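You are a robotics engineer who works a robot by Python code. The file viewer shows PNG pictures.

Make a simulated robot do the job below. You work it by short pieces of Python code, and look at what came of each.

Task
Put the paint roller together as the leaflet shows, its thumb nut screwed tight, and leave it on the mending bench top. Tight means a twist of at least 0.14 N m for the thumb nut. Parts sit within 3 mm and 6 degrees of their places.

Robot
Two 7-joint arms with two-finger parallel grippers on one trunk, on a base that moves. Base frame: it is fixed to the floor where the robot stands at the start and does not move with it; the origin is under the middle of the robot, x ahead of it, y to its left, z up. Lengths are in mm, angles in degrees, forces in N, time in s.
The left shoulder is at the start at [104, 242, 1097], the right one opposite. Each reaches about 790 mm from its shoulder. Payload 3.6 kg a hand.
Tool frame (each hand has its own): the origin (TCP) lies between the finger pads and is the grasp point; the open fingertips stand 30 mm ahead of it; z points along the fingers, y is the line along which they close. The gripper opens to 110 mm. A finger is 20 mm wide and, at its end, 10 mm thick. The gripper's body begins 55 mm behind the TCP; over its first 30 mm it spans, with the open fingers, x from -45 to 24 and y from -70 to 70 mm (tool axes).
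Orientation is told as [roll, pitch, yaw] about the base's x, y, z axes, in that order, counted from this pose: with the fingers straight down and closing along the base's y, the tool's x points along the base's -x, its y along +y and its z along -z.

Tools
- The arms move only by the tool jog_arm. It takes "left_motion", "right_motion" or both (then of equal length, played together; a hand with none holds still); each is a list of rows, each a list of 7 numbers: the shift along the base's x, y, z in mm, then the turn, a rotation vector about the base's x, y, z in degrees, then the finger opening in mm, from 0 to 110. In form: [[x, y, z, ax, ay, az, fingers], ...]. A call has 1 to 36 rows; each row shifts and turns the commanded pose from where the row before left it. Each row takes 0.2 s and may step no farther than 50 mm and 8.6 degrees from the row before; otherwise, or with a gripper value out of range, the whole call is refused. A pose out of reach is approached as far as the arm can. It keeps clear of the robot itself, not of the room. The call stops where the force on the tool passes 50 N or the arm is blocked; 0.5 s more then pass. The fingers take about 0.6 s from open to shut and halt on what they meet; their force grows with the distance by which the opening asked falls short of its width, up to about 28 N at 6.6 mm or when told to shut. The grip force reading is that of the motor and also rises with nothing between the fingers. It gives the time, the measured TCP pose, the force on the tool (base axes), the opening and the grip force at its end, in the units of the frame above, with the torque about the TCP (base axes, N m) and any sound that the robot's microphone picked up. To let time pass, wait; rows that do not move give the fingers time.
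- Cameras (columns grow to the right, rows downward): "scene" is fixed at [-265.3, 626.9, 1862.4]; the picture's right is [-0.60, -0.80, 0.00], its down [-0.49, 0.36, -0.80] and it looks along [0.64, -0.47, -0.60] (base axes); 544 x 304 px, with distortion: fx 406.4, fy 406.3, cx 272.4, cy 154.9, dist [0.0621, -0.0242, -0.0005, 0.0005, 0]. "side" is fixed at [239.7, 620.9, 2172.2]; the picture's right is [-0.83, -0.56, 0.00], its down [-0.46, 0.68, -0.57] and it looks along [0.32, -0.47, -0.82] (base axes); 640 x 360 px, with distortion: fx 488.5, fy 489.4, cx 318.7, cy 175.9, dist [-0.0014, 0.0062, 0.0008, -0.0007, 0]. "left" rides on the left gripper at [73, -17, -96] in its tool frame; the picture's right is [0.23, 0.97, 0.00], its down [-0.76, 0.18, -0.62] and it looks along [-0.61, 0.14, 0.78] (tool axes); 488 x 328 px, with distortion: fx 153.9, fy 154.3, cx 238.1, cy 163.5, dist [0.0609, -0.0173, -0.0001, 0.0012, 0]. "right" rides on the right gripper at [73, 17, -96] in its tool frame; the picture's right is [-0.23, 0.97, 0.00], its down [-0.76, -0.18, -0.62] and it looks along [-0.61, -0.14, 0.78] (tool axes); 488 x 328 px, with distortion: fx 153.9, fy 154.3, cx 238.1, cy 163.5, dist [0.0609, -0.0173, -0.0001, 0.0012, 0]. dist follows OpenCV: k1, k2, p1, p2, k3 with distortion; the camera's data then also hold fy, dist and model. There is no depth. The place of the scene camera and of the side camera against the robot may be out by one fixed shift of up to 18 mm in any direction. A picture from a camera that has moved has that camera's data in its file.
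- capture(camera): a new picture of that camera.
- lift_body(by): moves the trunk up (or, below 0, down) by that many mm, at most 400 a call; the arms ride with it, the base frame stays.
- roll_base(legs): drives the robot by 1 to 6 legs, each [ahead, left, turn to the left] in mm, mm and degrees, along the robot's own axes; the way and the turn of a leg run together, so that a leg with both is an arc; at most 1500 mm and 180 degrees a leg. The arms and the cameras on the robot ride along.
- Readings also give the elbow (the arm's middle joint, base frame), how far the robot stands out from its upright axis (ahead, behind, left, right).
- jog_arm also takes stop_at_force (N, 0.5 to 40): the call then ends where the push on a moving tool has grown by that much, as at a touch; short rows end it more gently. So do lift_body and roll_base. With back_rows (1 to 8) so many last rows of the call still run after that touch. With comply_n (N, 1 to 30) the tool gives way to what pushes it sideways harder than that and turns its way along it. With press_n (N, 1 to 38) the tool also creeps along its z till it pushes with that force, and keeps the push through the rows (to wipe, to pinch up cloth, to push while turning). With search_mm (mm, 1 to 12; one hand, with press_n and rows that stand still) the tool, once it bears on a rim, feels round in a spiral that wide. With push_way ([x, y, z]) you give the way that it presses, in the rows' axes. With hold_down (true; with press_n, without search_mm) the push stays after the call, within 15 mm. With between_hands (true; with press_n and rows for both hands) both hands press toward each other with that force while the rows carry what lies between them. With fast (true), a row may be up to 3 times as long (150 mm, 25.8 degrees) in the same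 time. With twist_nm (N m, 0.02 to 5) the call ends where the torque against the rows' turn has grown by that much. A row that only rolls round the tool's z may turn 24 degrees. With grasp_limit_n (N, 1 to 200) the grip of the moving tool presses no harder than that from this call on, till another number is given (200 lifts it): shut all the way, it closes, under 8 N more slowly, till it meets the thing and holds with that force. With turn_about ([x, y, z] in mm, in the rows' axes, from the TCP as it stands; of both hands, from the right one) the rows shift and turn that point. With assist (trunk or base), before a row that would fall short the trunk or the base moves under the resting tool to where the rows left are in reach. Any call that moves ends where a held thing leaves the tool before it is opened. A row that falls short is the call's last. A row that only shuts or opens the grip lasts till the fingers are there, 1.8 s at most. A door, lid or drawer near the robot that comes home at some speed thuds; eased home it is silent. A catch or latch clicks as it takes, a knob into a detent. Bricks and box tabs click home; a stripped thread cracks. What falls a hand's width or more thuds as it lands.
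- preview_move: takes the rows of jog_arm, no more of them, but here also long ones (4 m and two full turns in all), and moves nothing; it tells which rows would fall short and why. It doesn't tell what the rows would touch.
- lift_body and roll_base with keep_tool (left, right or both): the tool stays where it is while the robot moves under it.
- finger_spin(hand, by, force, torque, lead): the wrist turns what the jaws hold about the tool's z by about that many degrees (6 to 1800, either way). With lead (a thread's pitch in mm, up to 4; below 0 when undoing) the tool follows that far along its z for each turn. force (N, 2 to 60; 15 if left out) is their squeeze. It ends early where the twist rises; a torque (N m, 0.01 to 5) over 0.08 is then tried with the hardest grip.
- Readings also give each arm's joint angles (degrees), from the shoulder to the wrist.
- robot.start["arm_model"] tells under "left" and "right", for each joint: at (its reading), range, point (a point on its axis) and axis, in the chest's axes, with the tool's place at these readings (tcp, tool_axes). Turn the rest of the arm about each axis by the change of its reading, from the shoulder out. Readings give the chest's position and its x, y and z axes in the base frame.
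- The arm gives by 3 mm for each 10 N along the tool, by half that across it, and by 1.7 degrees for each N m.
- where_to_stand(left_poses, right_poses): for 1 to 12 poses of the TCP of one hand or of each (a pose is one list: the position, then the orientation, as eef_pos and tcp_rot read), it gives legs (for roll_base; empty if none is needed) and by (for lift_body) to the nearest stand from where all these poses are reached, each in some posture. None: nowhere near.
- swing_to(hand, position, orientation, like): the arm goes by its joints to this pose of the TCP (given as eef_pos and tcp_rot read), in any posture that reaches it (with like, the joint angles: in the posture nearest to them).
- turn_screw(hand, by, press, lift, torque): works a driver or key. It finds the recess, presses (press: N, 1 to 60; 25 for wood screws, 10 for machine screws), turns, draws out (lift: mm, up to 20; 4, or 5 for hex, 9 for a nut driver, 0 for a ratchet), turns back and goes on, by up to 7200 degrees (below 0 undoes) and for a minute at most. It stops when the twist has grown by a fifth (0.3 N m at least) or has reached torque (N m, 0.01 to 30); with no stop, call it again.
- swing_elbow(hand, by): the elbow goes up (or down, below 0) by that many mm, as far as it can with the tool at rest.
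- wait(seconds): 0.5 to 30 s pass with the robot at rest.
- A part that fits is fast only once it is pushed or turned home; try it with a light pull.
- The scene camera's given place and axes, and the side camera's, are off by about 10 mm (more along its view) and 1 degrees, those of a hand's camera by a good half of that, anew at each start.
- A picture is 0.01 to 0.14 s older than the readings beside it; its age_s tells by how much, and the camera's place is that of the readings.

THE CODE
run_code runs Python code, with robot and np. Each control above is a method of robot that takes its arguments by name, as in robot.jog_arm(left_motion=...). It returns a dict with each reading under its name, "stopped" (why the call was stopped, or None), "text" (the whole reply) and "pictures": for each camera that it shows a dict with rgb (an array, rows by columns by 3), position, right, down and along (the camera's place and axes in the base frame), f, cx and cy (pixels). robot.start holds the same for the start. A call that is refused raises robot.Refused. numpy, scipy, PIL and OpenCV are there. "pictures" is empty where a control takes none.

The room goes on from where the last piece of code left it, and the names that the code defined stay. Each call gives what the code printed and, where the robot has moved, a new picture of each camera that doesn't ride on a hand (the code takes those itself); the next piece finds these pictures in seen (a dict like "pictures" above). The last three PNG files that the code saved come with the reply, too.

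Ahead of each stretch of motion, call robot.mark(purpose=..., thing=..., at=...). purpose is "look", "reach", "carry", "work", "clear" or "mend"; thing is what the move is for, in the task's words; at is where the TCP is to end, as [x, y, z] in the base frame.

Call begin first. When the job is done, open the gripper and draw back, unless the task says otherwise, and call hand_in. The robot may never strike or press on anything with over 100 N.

Request:
begin()

```text
The code runs in /workdir/runs/start0.
time: 0.0
left_eef_pos: [548.3, 355.8, 1139.4]
left_tcp_rot: [0.0, 0.0, 0.0]
left_contact_force: [0.5, 0.3, -0.4]
left_torque: [-0.05, 0.0, 0.02]
left_finger_gap: 110.0
left_gripper_force: 0.1
left_joint angles: [139.1, 47.5, -103.4, 73.9, -124.9, 140.5, 152.6]
left_elbow: [294.4, 454.5, 1226.5]
right_eef_pos: [334.2, -462.6, 1105.0]
right_tcp_rot: [0.0, -0.1, 0.1]
right_contact_force: [-0.3, 0.8, 0.4]
right_torque: [-0.02, 0.01, -0.01]
right_finger_gap: 110.1
right_gripper_force: 0.1
right_joint angles: [36.6, 136.1, -18.0, 114.4, 163.8, -100.5, 35.8]
right_elbow: [43.9, -464.6, 1310.9]
trunk travel left (down, up): [-215.0, 548.0]
robot x, y, heading: [1.4, 1.5, -0.2]
stands out: [604.0, 270.0, 521.0, 538.0]
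chest position: [84.6, 0.0, 1101.6]
chest axes: [[0.972, 0.0, -0.2349], [0.0, 1.0, 0.0], [0.2349, 0.0, 0.972]]
at 0 s; pictures: scene, side
```

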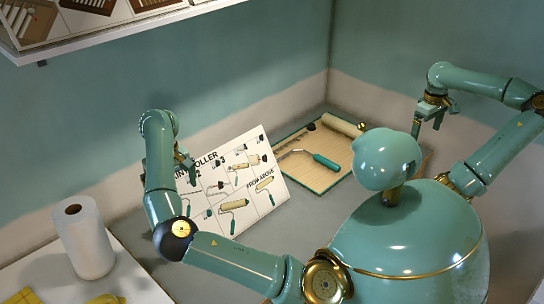

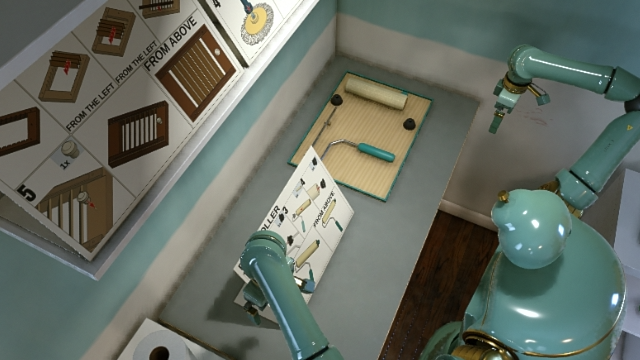

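```python
import cv2, os
from PIL import Image
print(robot.start.keys())
print(robot.start["arm_model"])
def save(p,name,s=3,crop=None):
    im=p['rgb'] if isinstance(p,dict) else p
    if crop: im=im[crop[1]:crop[3],crop[0]:crop[2]]
    im=cv2.resize(im,None,fx=s,fy=s,interpolation=cv2.INTER_CUBIC)
    Image.fromarray(im).save(name)
P={}
for c in ['scene','side','left','right']:
    r=robot.capture(camera=c)
    P[c]=r['pictures'][c]
    print(c,{k:v for k,v in P[c].items() if k!='rgb'})
save(P['left'],'l.png');save(P['right'],'r.png');save(P['scene'],'s.png',6,(150,100,400,250))
```

```text
dict_keys(['stopped', 'text', 'time', 'left_eef_pos', 'left_tcp_rot', 'left_contact_force', 'left_torque', 'left_finger_gap', 'left_gripper_force', 'left_joint angles', 'left_elbow', 'right_eef_pos', 'right_tcp_rot', 'right_contact_force', 'right_torque', 'right_finger_gap', 'right_gripper_force', 'right_joint angles', 'right_elbow', 'trunk travel left (down, up)', 'robot x, y, heading', 'stands out', 'chest position', 'chest axes', 'pictures', 'arm_model'])
{'left': {'at': [139.14, 47.49, -103.4, 73.95, -124.87, 140.51, 152.62], 'range': [[-66.0, 170.0], [-23.0, 147.0], [-147.0, 147.0], [2.0, 144.0], [-164.0, 164.0], [-164.0, 164.0], [-172.0, 172.0]], 'point': [[19.4, 173.7, 0.2], [19.4, 241.7, 0.2], [60.7, 310.7, 48.0], [176.0, 452.6, 171.1], [251.5, 439.1, 229.9], [396.7, 355.3, 331.2], [409.6, 355.3, 277.8]], 'axis': [[0.0, -1.0, 0.0], [-0.7567, 0.0, 0.6538], [-0.4418, -0.7371, -0.5113], [0.6244, 0.1565, -0.7652], [-0.7412, 0.4279, -0.5173], [-0.5047, 0.769, 0.3923], [-0.2351, 0.0002, 0.972]], 'slides': [False, False, False, False, False, False, False], 'tcp': [441.3, 355.3, 146.6], 'tool_axes': [[-0.972, -0.0001, -0.2351], [-0.0001, 1.0, -0.0003], [0.2351, -0.0002, -0.972]]},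 'right': {'at': [36.61, 136.05, -17.99, 114.42, 163.81, -100.45, 35.82], 'range': [[-66.0, 170.0], [-23.0, 147.0], [-147.0, 147.0], [2.0, 144.0], [-164.0, 164.0], [-164.0, 164.0], [-172.0, 172.0]], 'point': [[19.4, -173.6, 0.2], [19.4, -241.7, 0.2], [-20.8, -306.6, 54.2], [-88.7, -464.7, 192.0], [1.8, -478.0, 223.2], [195.5, -461.5, 247.0], [208.4, -461.5, 193.5]], 'axis': [[0.0, -1.0, 0.0], [-0.8024, 0.0, -0.5968], [-0.4297, -0.694, 0.5777], [-0.1461, 0.6848, 0.714], [0.989, 0.0844, 0.1213], [0.6106, -0.702, -0.3665], [0.2348, -0.0008, -0.9721]], 'slides': [False, False, False, False, False, False, False], 'tcp': [240.1, -461.6, 62.3], 'tool_axes': [[-0.9721, -0.0011, -0.2348], [-0.0009, 1.0, -0.0011], [0.2348, -0.0008, -0.9721]]}}
scene {'position': array([-265.3,  626.9, 1862.4]), 'right': array([-0.5959, -0.803 ,  0.    ]), 'down': array([-0.4853,  0.3602, -0.7967]), 'along': array([ 0.6398, -0.4748, -0.6044]), 'f': 406.4, 'cx': 272.4, 'cy': 154.9, 'fy': 406.3, 'dist': array([ 0.0621, -0.0242, -0.0005,  0.0005,  0.    ]), 'model': 'radial', 'age_s': 0.019}
side {'position': array([ 239.7,  620.9, 2172.2]), 'right': array([-0.8309, -0.5564,  0.    ]), 'down': array([-0.458 ,  0.6839, -0.5679]), 'along': array([ 0.316 , -0.4718, -0.8231]), 'f': 488.5, 'cx': 318.7, 'cy': 175.9, 'fy': 489.4, 'dist': array([-0.0014,  0.0062,  0.0008, -0.0007,  0.    ]), 'model': 'radial', 'age_s': 0.029}
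left {'position': array([ 474.5,  337.6, 1234.9]), 'right': array([-2.274e-01,  9.738e-01, -5.000e-04]), 'down': array([0.7605, 0.1779, 0.6245]), 'along': array([ 0.6082,  0.1416, -0.781 ]), 'f': 153.9, 'cx': 238.1, 'cy': 163.5, 'fy': 154.3, 'dist': array([ 0.0609, -0.0173, -0.0001,  0.0012,  0.    ]), 'model': 'radial', 'age_s': 0.04}
right {'position': array([ 261.5, -444.6, 1202. ]), 'right': array([ 0.2256,  0.9742, -0.0022]), 'down': array([ 0.7624, -0.1751,  0.6229]), 'along': array([ 0.6064, -0.1422, -0.7823]), 'f': 153.9, 'cx': 238.1, 'cy': 163.5, 'fy': 154.3, 'dist': array([ 0.0609, -0.0173, -0.0001,  0.0012,  0.    ]), 'model': 'radial', 'age_s': 0.036}
at 0 s; pictures: l.png, r.png, s.png
```

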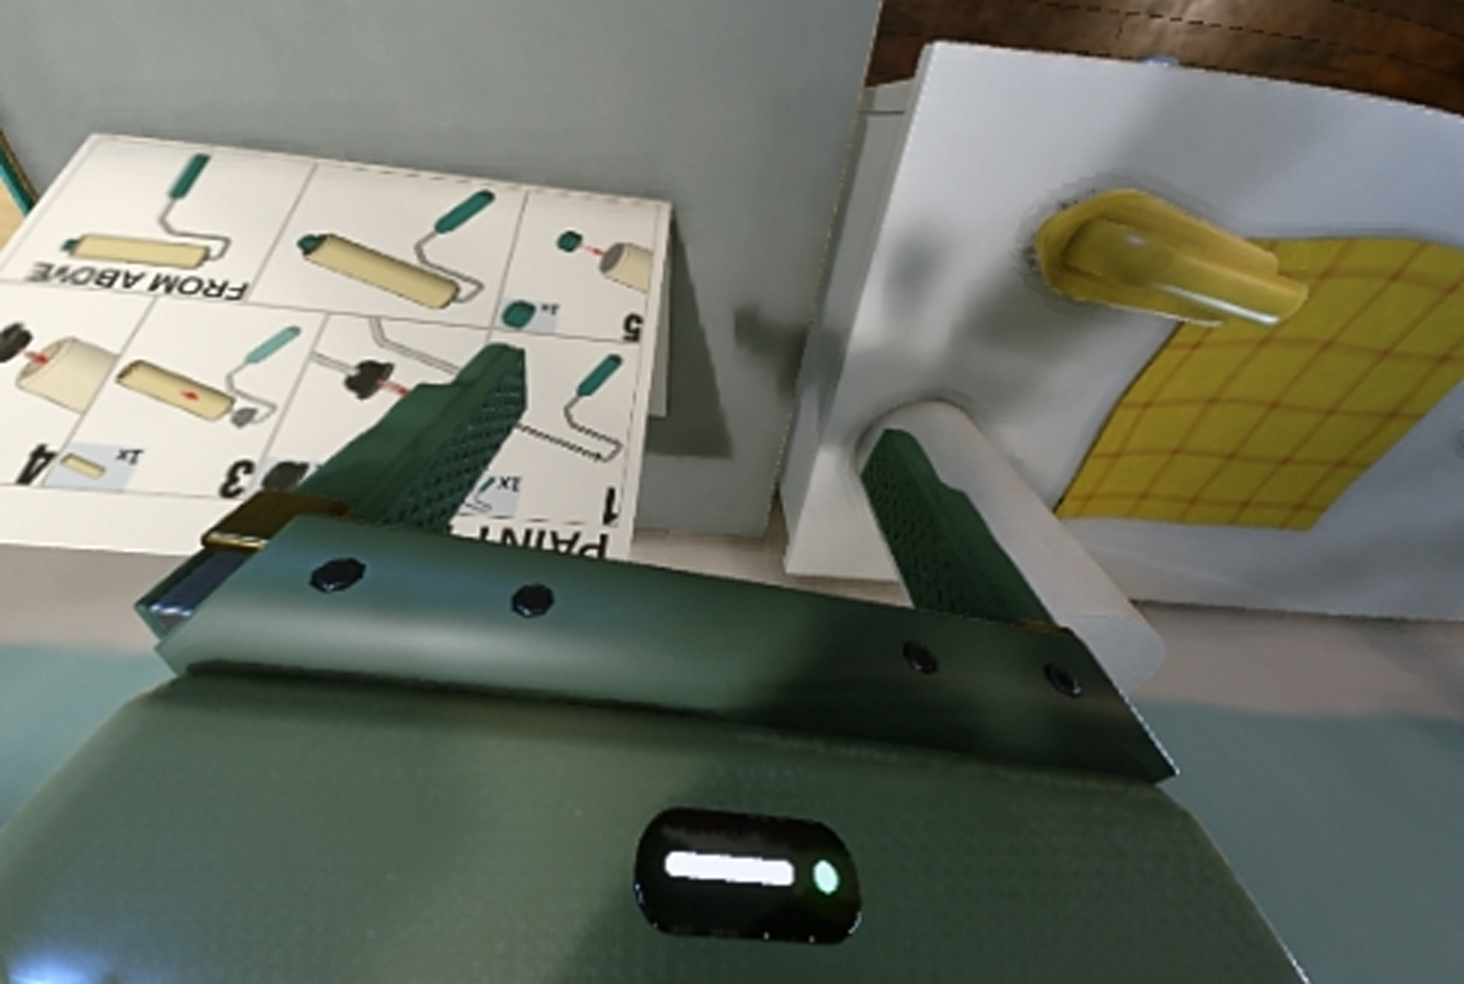

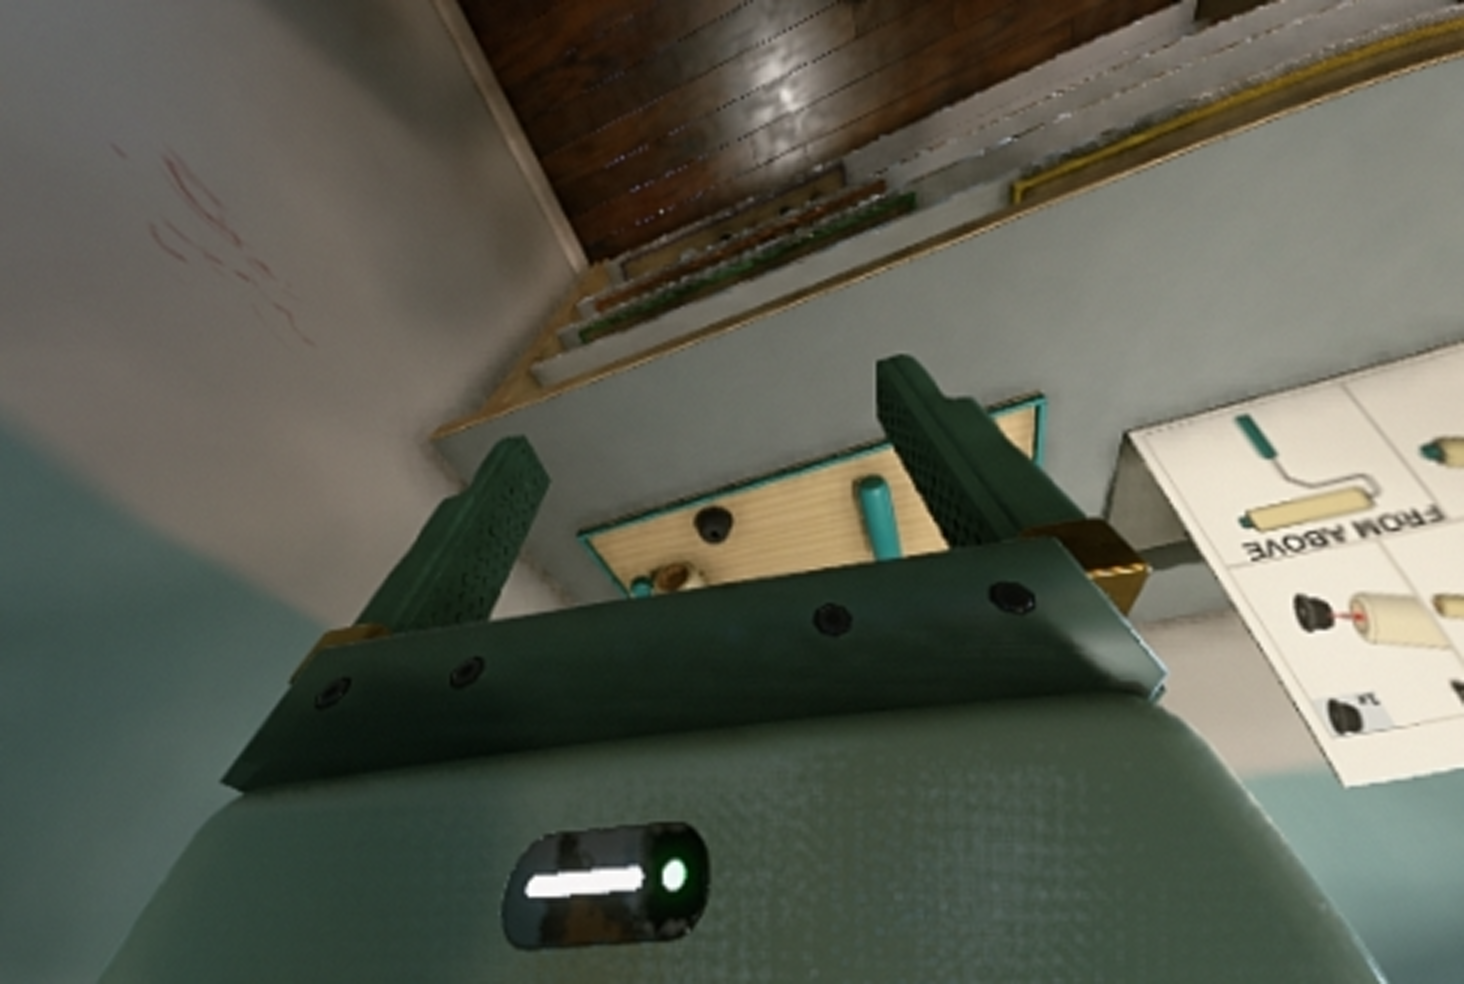

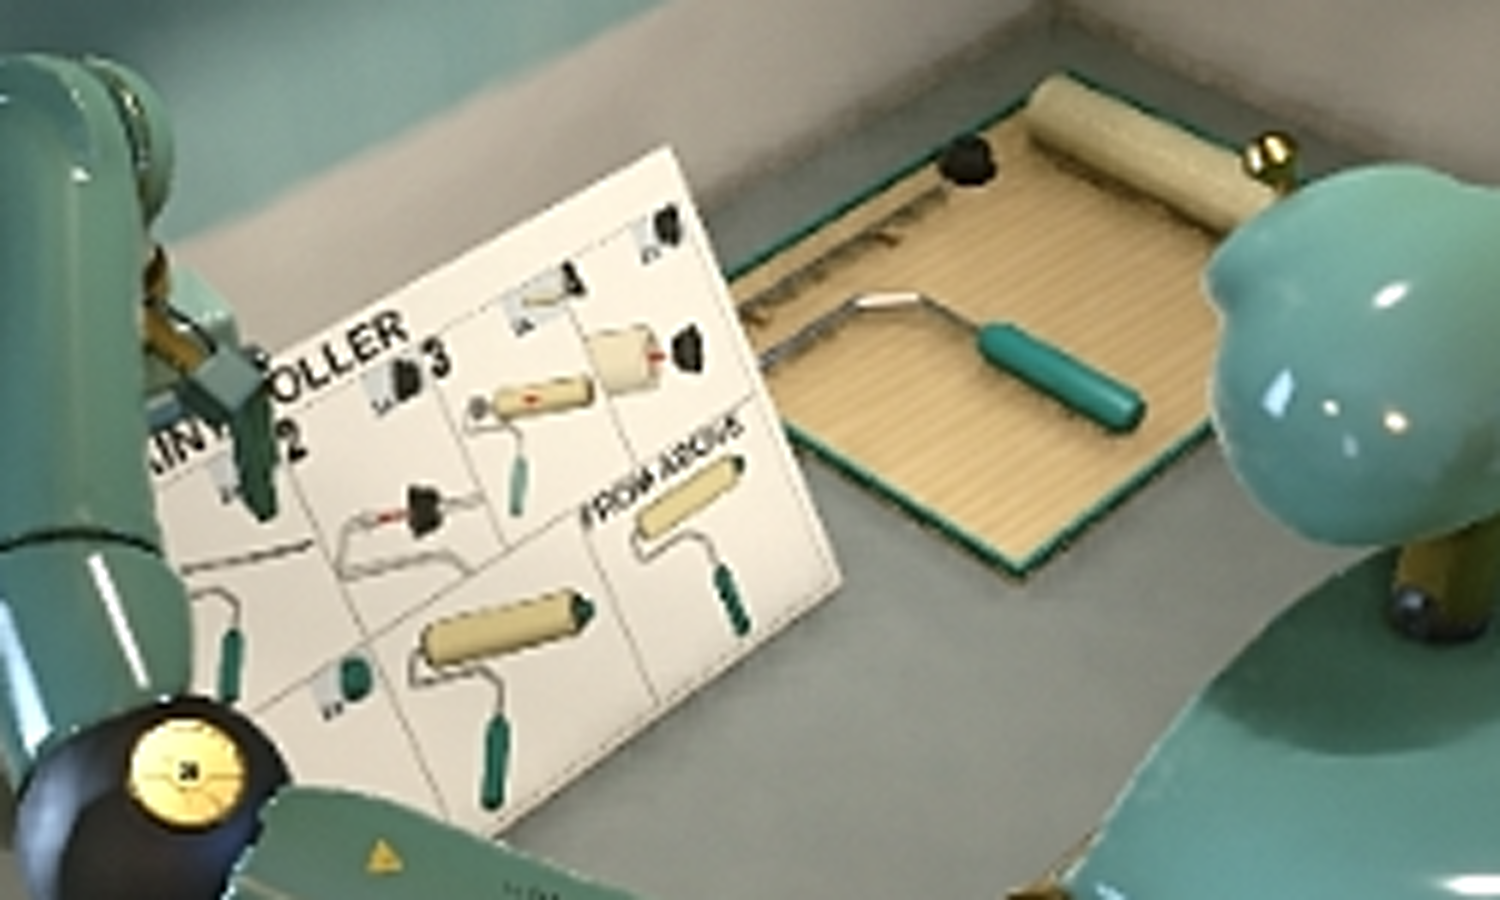

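```python
def cap(c,n=6):
    ps=[robot.capture(camera=c)['pictures'][c] for i in range(n)]
    p=dict(ps[-1]); p['rgb']=np.mean([q['rgb'].astype(float) for q in ps],0).round().astype(np.uint8)
    return p
for c in P: P[c]=cap(c)
save(P['side'],'a.png',8,(275,55,455,215))
im=P['left']['rgb'][30:200,0:240][::-1,::-1]
save(im,'b.png',6)
im=P['right']['rgb'][100:280,170:488][::-1,::-1]
save(im,'c.png',5)
```

```text
at 0 s; pictures: a.png, b.png, c.png
```

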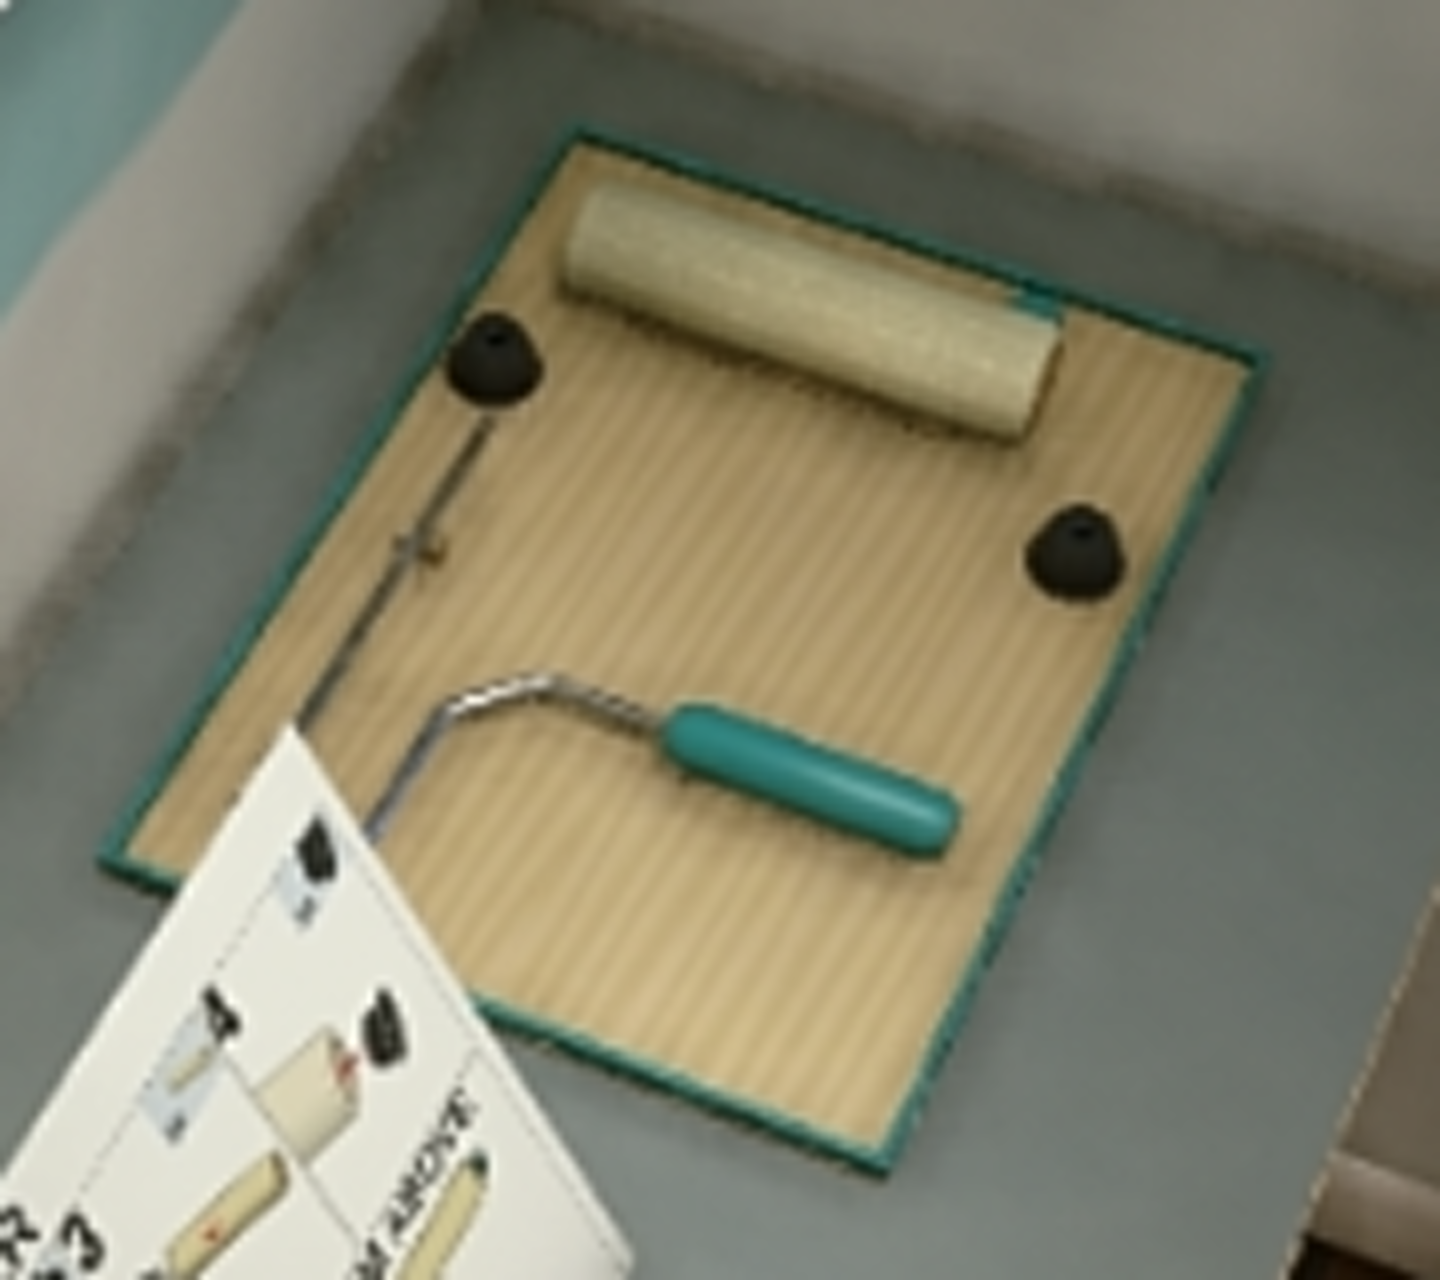

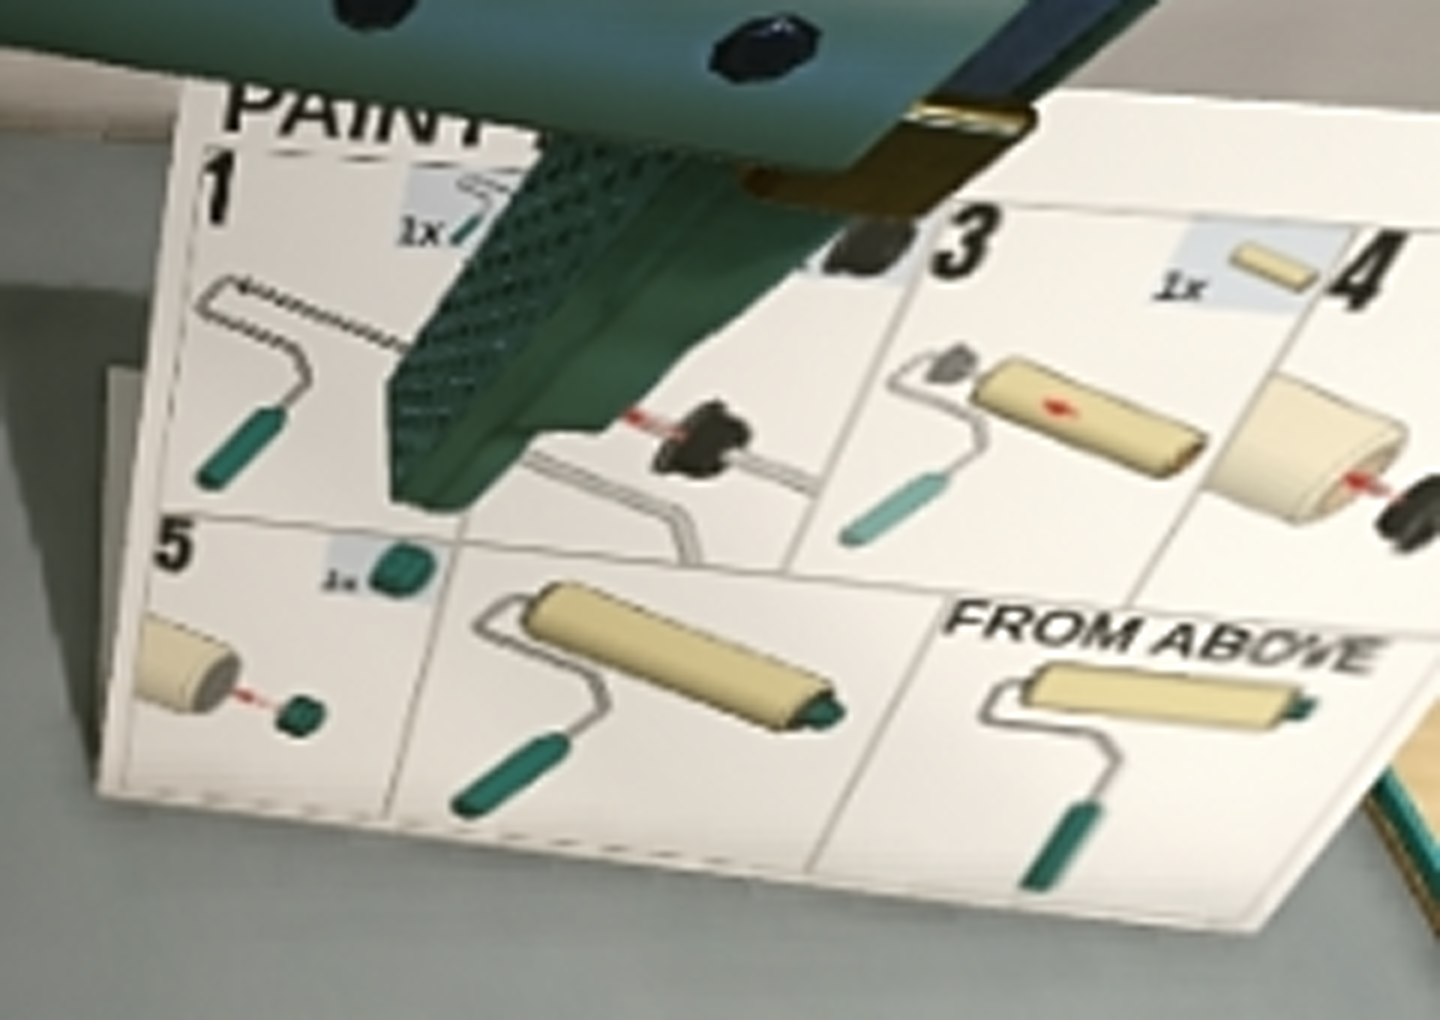

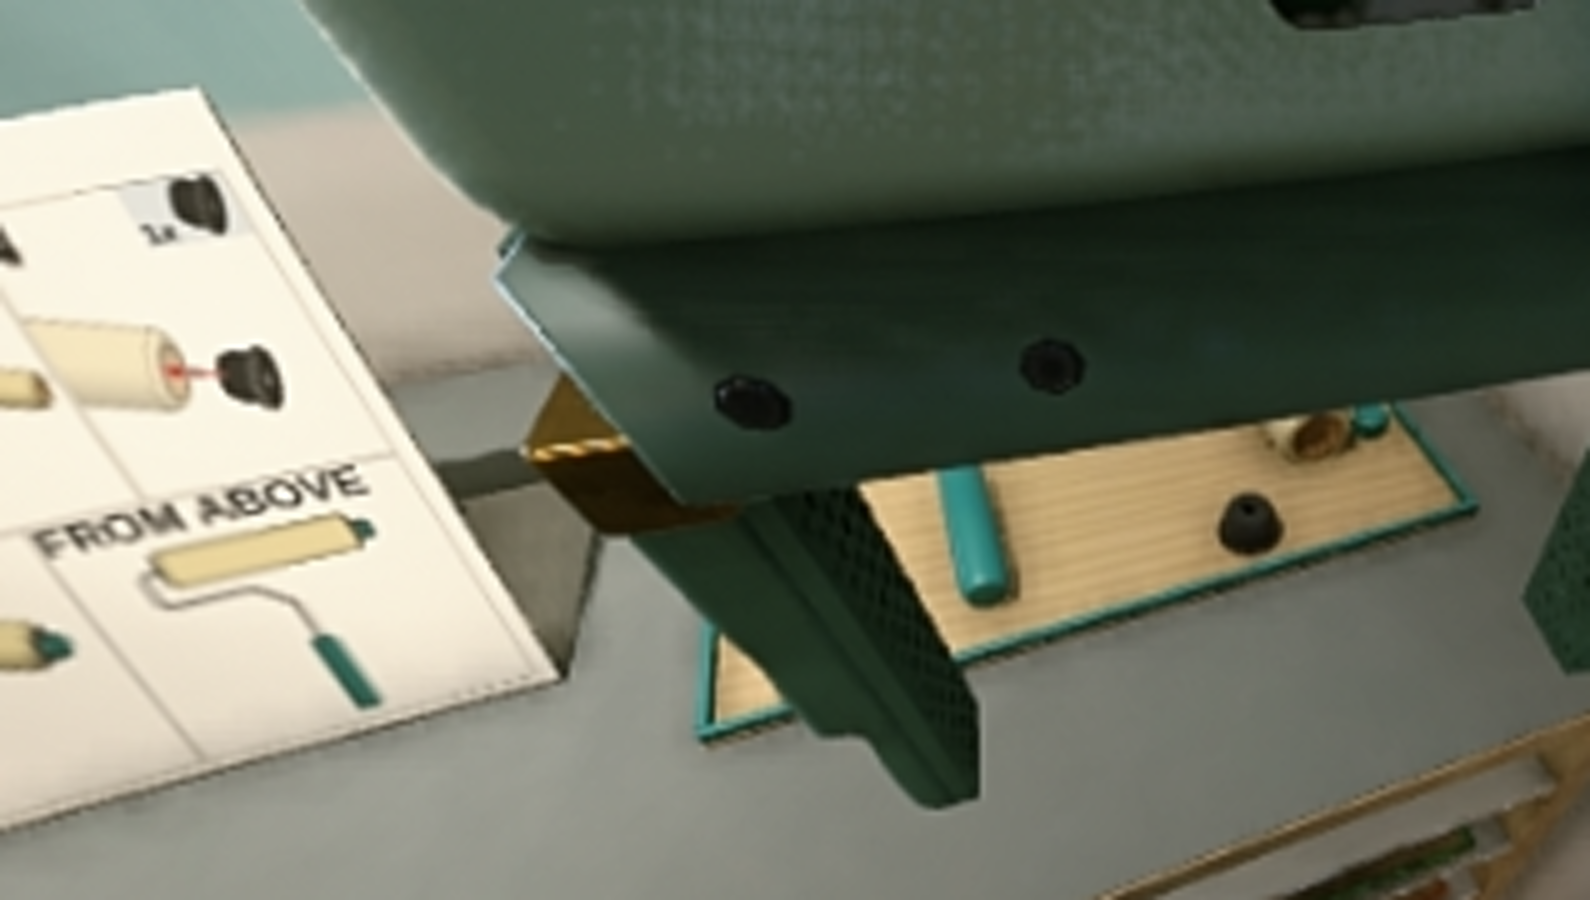

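```python
from scipy.spatial.transform import Rotation as Rot
from scipy.optimize import least_squares
np.set_printoptions(precision=1,suppress=True,linewidth=150)
def K(p): return np.array([[p['f'],0,p['cx']],[0,p['fy'],p['cy']],[0,0,1.]])
def Rc(p):
    M=np.array([p['right'],p['down'],p['along']],float); U,_,V=np.linalg.svd(M); return U@V
def ray(p,uv):
    n=cv2.undistortPointsIter(np.array([[uv]],float),K(p),np.array(p['dist'],float),None,None,(3,100,1e-9))[0,0]
    d=Rc(p).T@np.array([n[0],n[1],1]); return np.array(p['position'],float),d/np.linalg.norm(d)
def proj(p,X):
    X=np.atleast_2d(np.array(X,float)); c=(X-p['position'])@Rc(p).T
    return cv2.projectPoints(c,np.zeros(3),np.zeros(3),K(p),np.array(p['dist'],float))[0][:,0]
def onz(p,uv,z):
    o,d=ray(p,uv); return o+d*(z-o[2])/d[2]
def tri(obs):
    A=np.zeros((3,3));b=np.zeros(3);rs=[]
    for p,uv in obs:
        o,d=ray(p,uv);M=np.eye(3)-np.outer(d,d);A+=M;b+=M@o;rs.append((o,M))
    X=np.linalg.solve(A,b); return X,[round(float(np.linalg.norm(M@(X-o))),1) for o,M in rs]
def un(x,y,s,x0=0,y0=0): return ((x+.5)/s-.5+x0,(y+.5)/s-.5+y0)
sd=lambda x,y:(P['side'],un(x,y,8,275,55))
sc=lambda x,y:(P['scene'],un(x,y,6,150,100))
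rr=lambda x,y:(P['right'],un(1590-x,900-y,5,170,100))
ll=lambda x,y:(P['left'],un(1440-x,1020-y,6,0,30))
print('tray near-left',tri([sd(885,1168),sc(1020,572),rr(703,735)]))
print('tray near-right',tri([sd(1265,355),rr(1475,505)]))
print('tray far right',tri([sd(578,130),sc(1062,72)]))
print('handle end',tri([sd(935,825),sc(1125,412),rr(985,580)]))
print('cap near top',tri([sd(1082,527),rr(1248,508)]))
print('cap far',tri([sd(495,362),sc(968,160)]))
print('leaflet top right',tri([sd(292,722),sc(668,145),rr(200,88)]))
print('leaflet bot right',tri([sd(632,1260),sc(843,578),rr(560,680),ll(1255,932)]))
print('sleeve end',tri([sd(1035,380),rr(1318,436)]))
print('nut',tri([sd(1040,300),rr(1372,415)]))
print('bend',tri([sd(548,685),sc(915,298)]),tri([sd(448,715),sc(862,302)]))
print('tip',tri([sd(492,420),sc(945,188)]))
```

```text
tray near-left (array([ 532.2, -197.2,  809.1]), [5.6, 9.1, 4.3])
tray near-right (array([ 597.5, -689.8,  811.8]), [3.7, 3.7])
tray far right (array([ 931.7, -595.5,  849. ]), [9.3, 9.3])
handle end (array([ 597.4, -351. ,  822.8]), [7.0, 10.3, 4.3])
cap near top (array([ 612.9, -528.9,  831.7]), [4.0, 4.0])
cap far (array([ 886.8, -455.1,  841.2]), [6.6, 6.6])
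leaflet top right (array([ 748.8,  -85.5, 1060.9]), [9.0, 9.6, 5.2])
leaflet bot right (array([ 596.9, -105.8,  800. ]), [5.8, 11.3, 5.0, 5.0])
sleeve end (array([ 673.4, -596.2,  830.7]), [4.9, 4.9])
nut (array([ 697.7, -648.1,  822.6]), [6.6, 6.6])
bend (array([ 758.8, -295.5,  856.4]), [7.4, 7.4]) (array([ 791.4, -271.4,  841.8]), [4.1, 4.1])
tip (array([ 868.2, -419.6,  841.8]), [9.7, 9.7])
at 0 s; pictures: none, as the robot has not moved
```

```python
save(P['side'],'a.png',8,(440,35,600,175))
save(P['scene'],'b.png',8,(370,50,520,190))
save(P['side'],'c.png',7,(190,135,390,345))
for uv in [(478,103),(380,360),(335,58),(160,318)]: print(uv,onz(P['side'],uv,805))
```

```text
(478, 103) [ 449.1 -778.   805. ]
(380, 360) [291.8 245.5 805. ]
(335, 58) [1033.9 -684.8  805. ]
(160, 318) [866.4 492.2 805. ]
at 0 s; pictures: a.png, b.png, c.png
```

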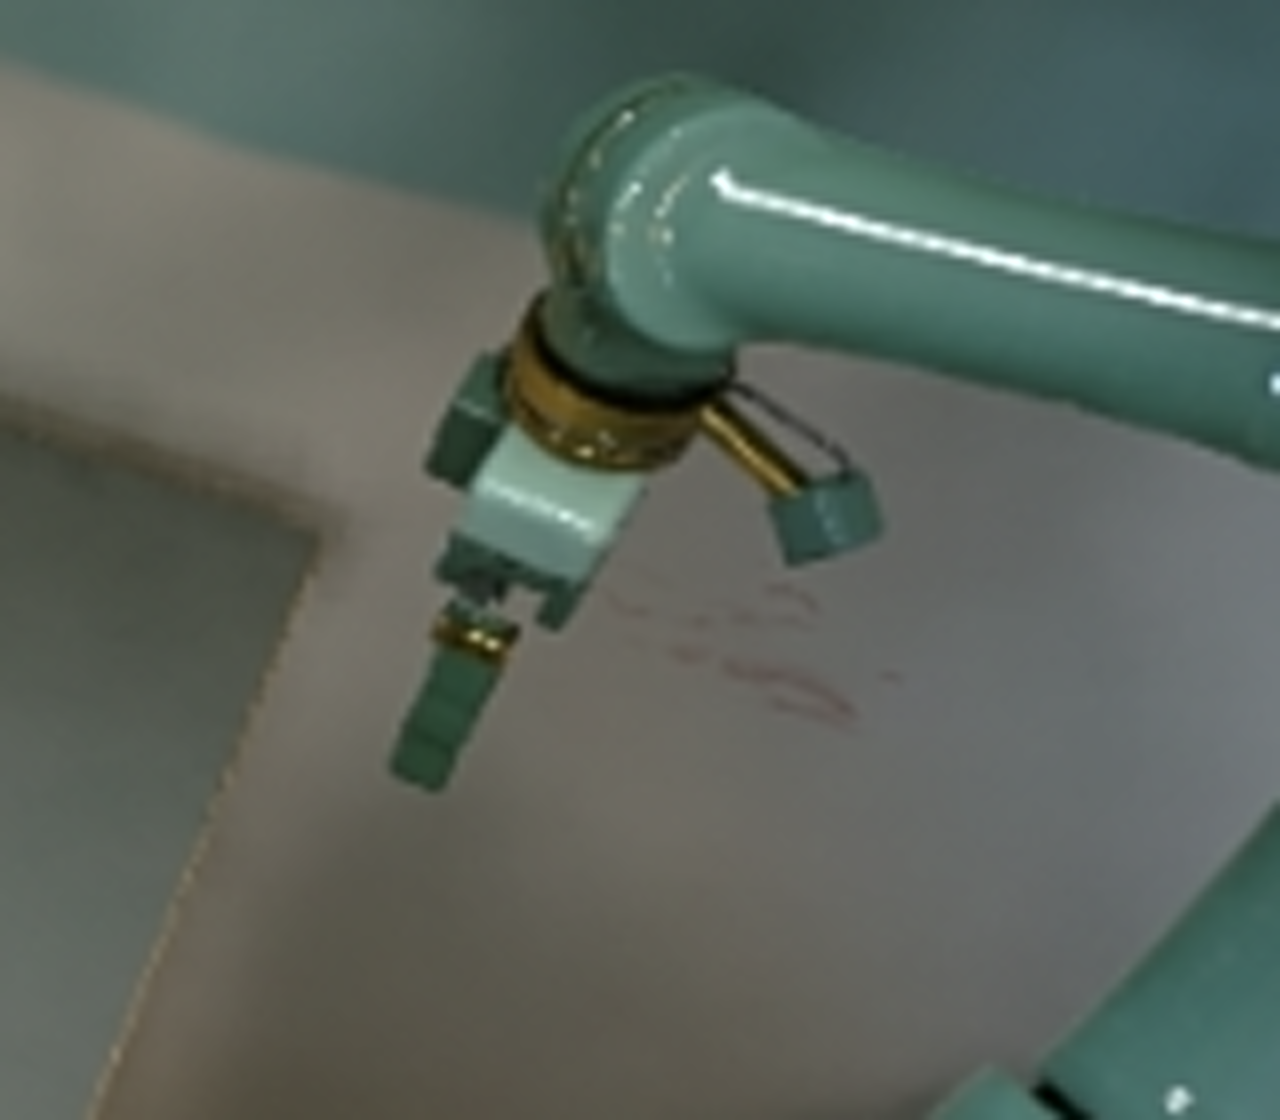

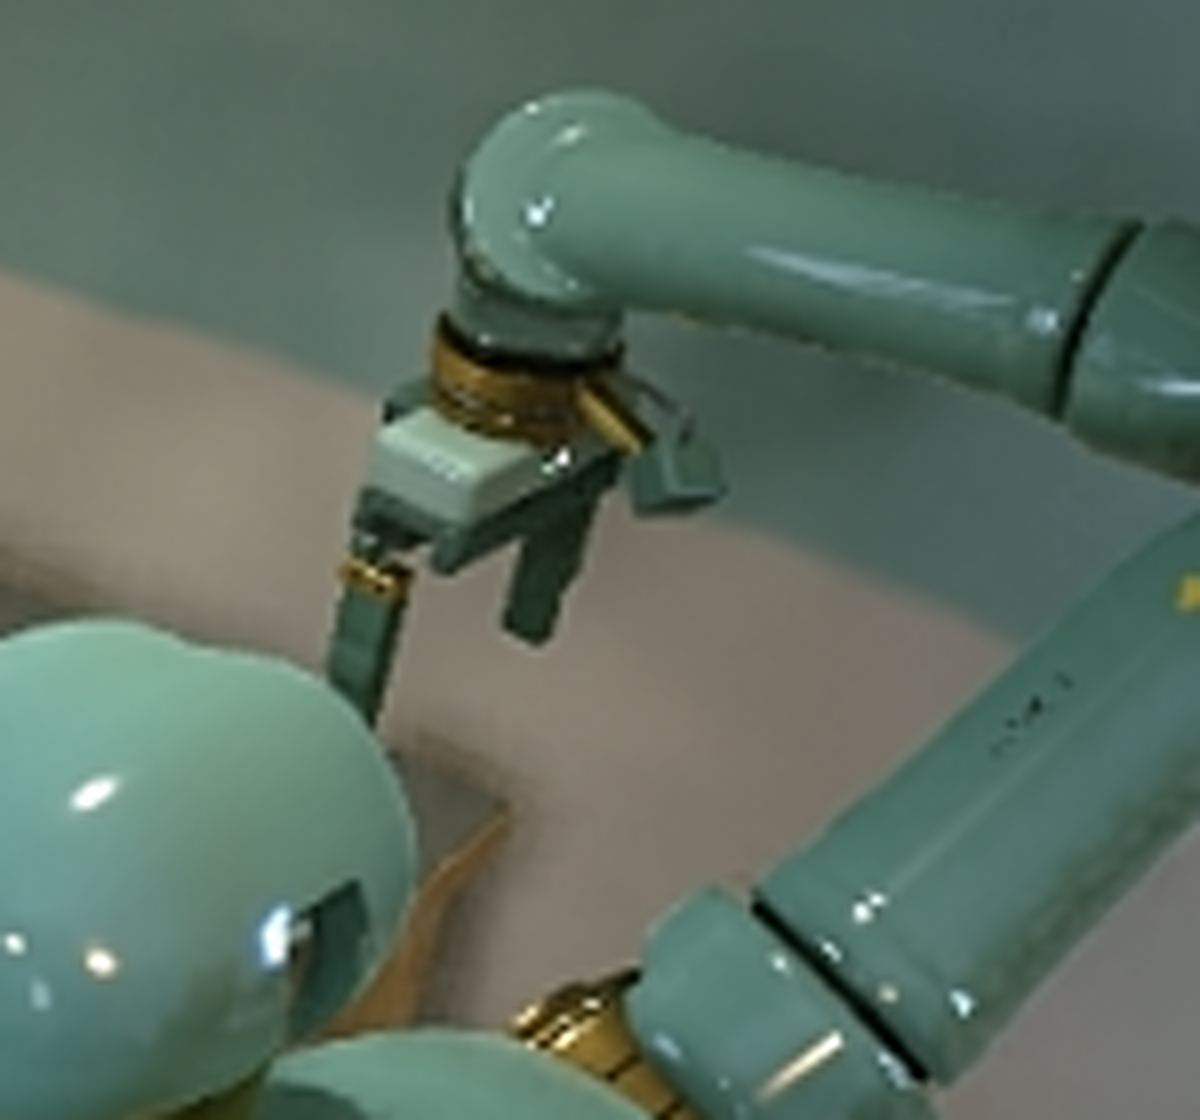

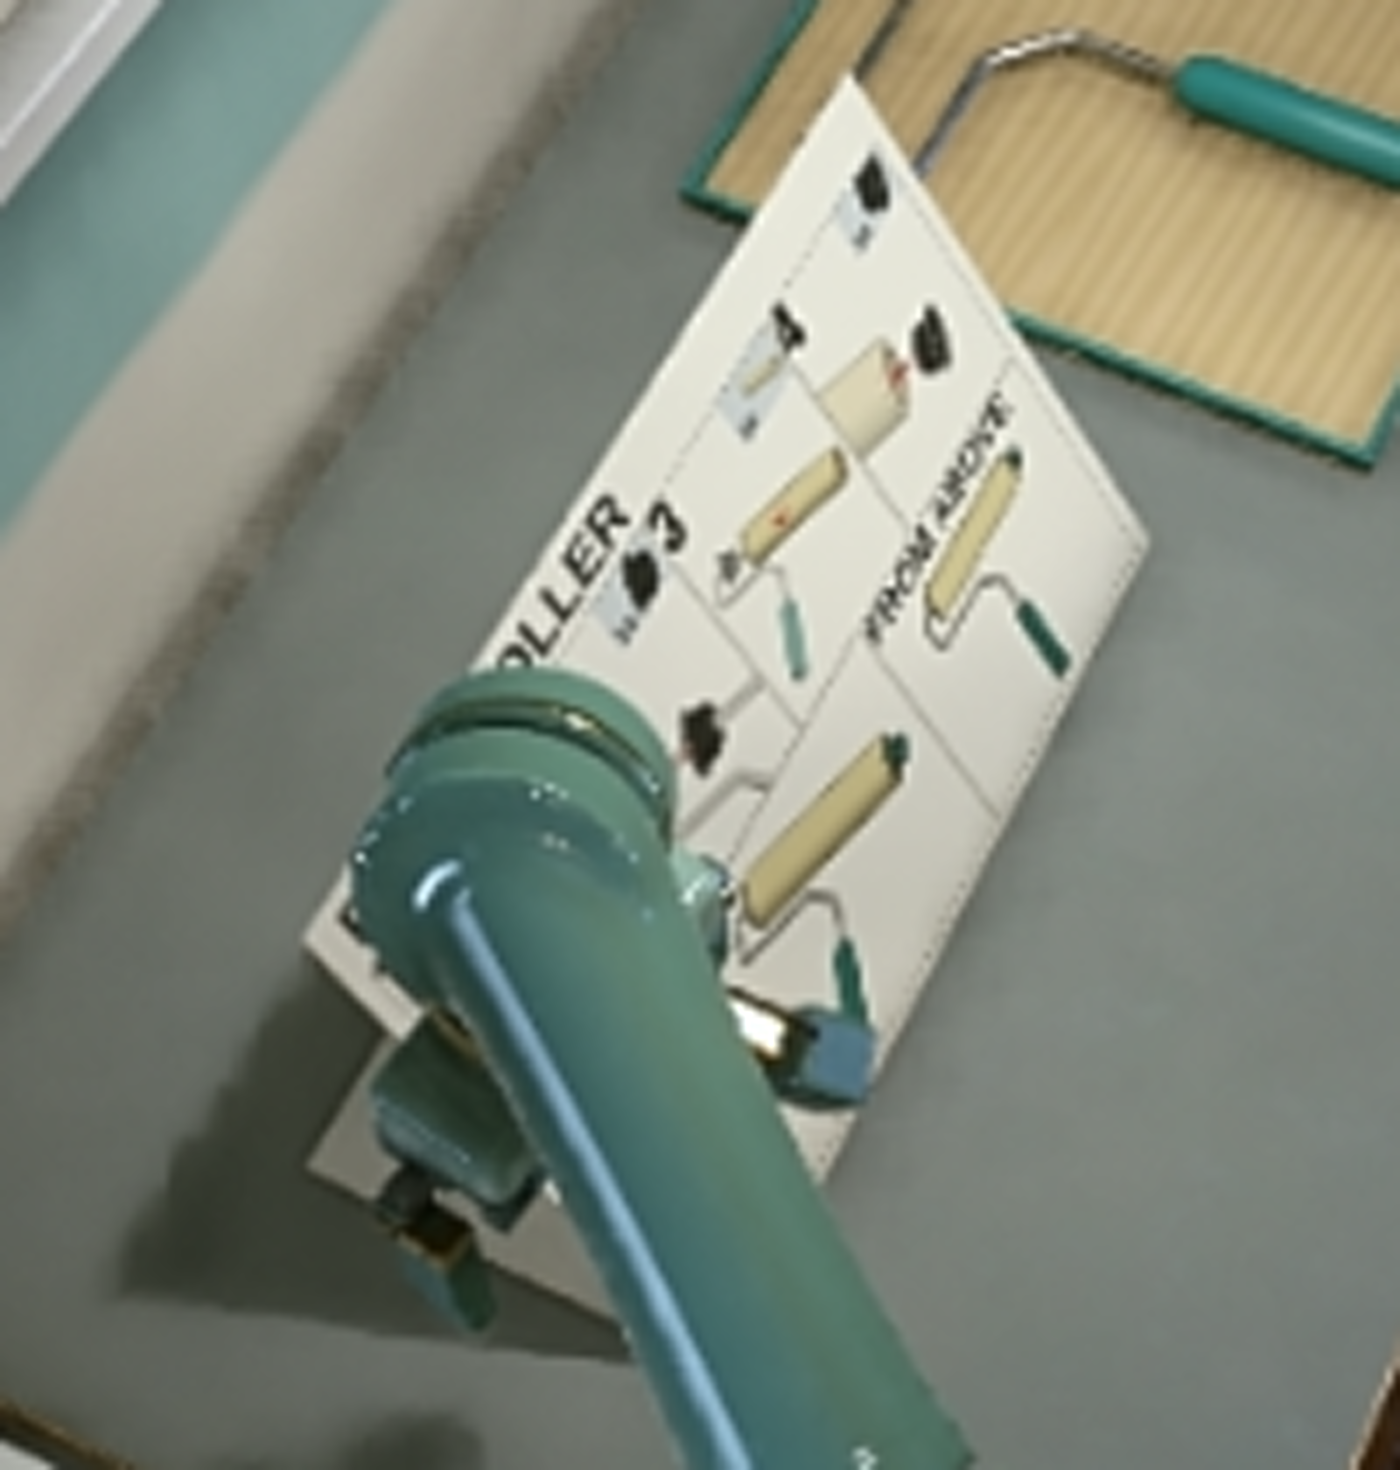

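```python
R0=np.diag([-1.,1,-1])
def Rt(rpy): return Rot.from_euler('xyz',rpy,degrees=True).as_matrix()@R0
def rpy(R): return Rot.from_matrix(R@R0.T).as_euler('xyz',degrees=True)
S=robot.start
def pose(r,h): return np.array(r[h+'_eef_pos'],float),Rt(r[h+'_tcp_rot'])
for h in ['left','right']:
    t,R=pose(S,h)
    print(h,R.T@(P[h]['position']-t)); print(np.round(Rc(P[h])@R*1000,1))
    im=cv2.resize(P[h]['rgb'],None,fx=7,fy=7,interpolation=cv2.INTER_CUBIC)
    im=(255*(im/255.)**0.6).astype(np.uint8)
    for x in (-10,10):
        for y in (-65,-55,55,65):
            for z in (30,0):
                uv=proj(P[h],t+R@np.array([x,y,z]))[0]
                if z==30: print(x,y,uv)
                cv2.circle(im,tuple(((uv+.5)*7-.5).round().astype(int)),4,(255,0,0),-1)
    Image.fromarray(im[100*7:220*7,120*7:350*7]).save(h+'.png')
```

```text
left [ 73.8 -18.2 -95.5]
[[ 227.4  973.8    0.5]
 [-760.5  177.9 -624.5]
 [-608.2  141.6  781. ]]
-10 -65 [167.5 138.3]
-10 -55 [178.9 140.6]
-10 55 [289.  161.9]
-10 65 [298.1 163.7]
10 -65 [166.1 117.5]
10 -55 [178.7 120.3]
10 55 [298.2 145.7]
10 65 [308.  147.7]
right [ 72.5  18.1 -97.1]
[[-227.3  973.8    2.6]
 [-763.2 -176.5 -621.6]
 [-604.8 -143.3  783.4]]
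-10 -65 [178.7 162.2]
-10 -55 [187.7 160.4]
-10 55 [297.5 139.1]
-10 65 [308.9 136.8]
10 -65 [168.9 146.1]
10 -55 [178.6 144.1]
10 55 [297.7 118.7]
10 65 [310.3 115.9]
at 0 s; pictures: left.png, right.png
```

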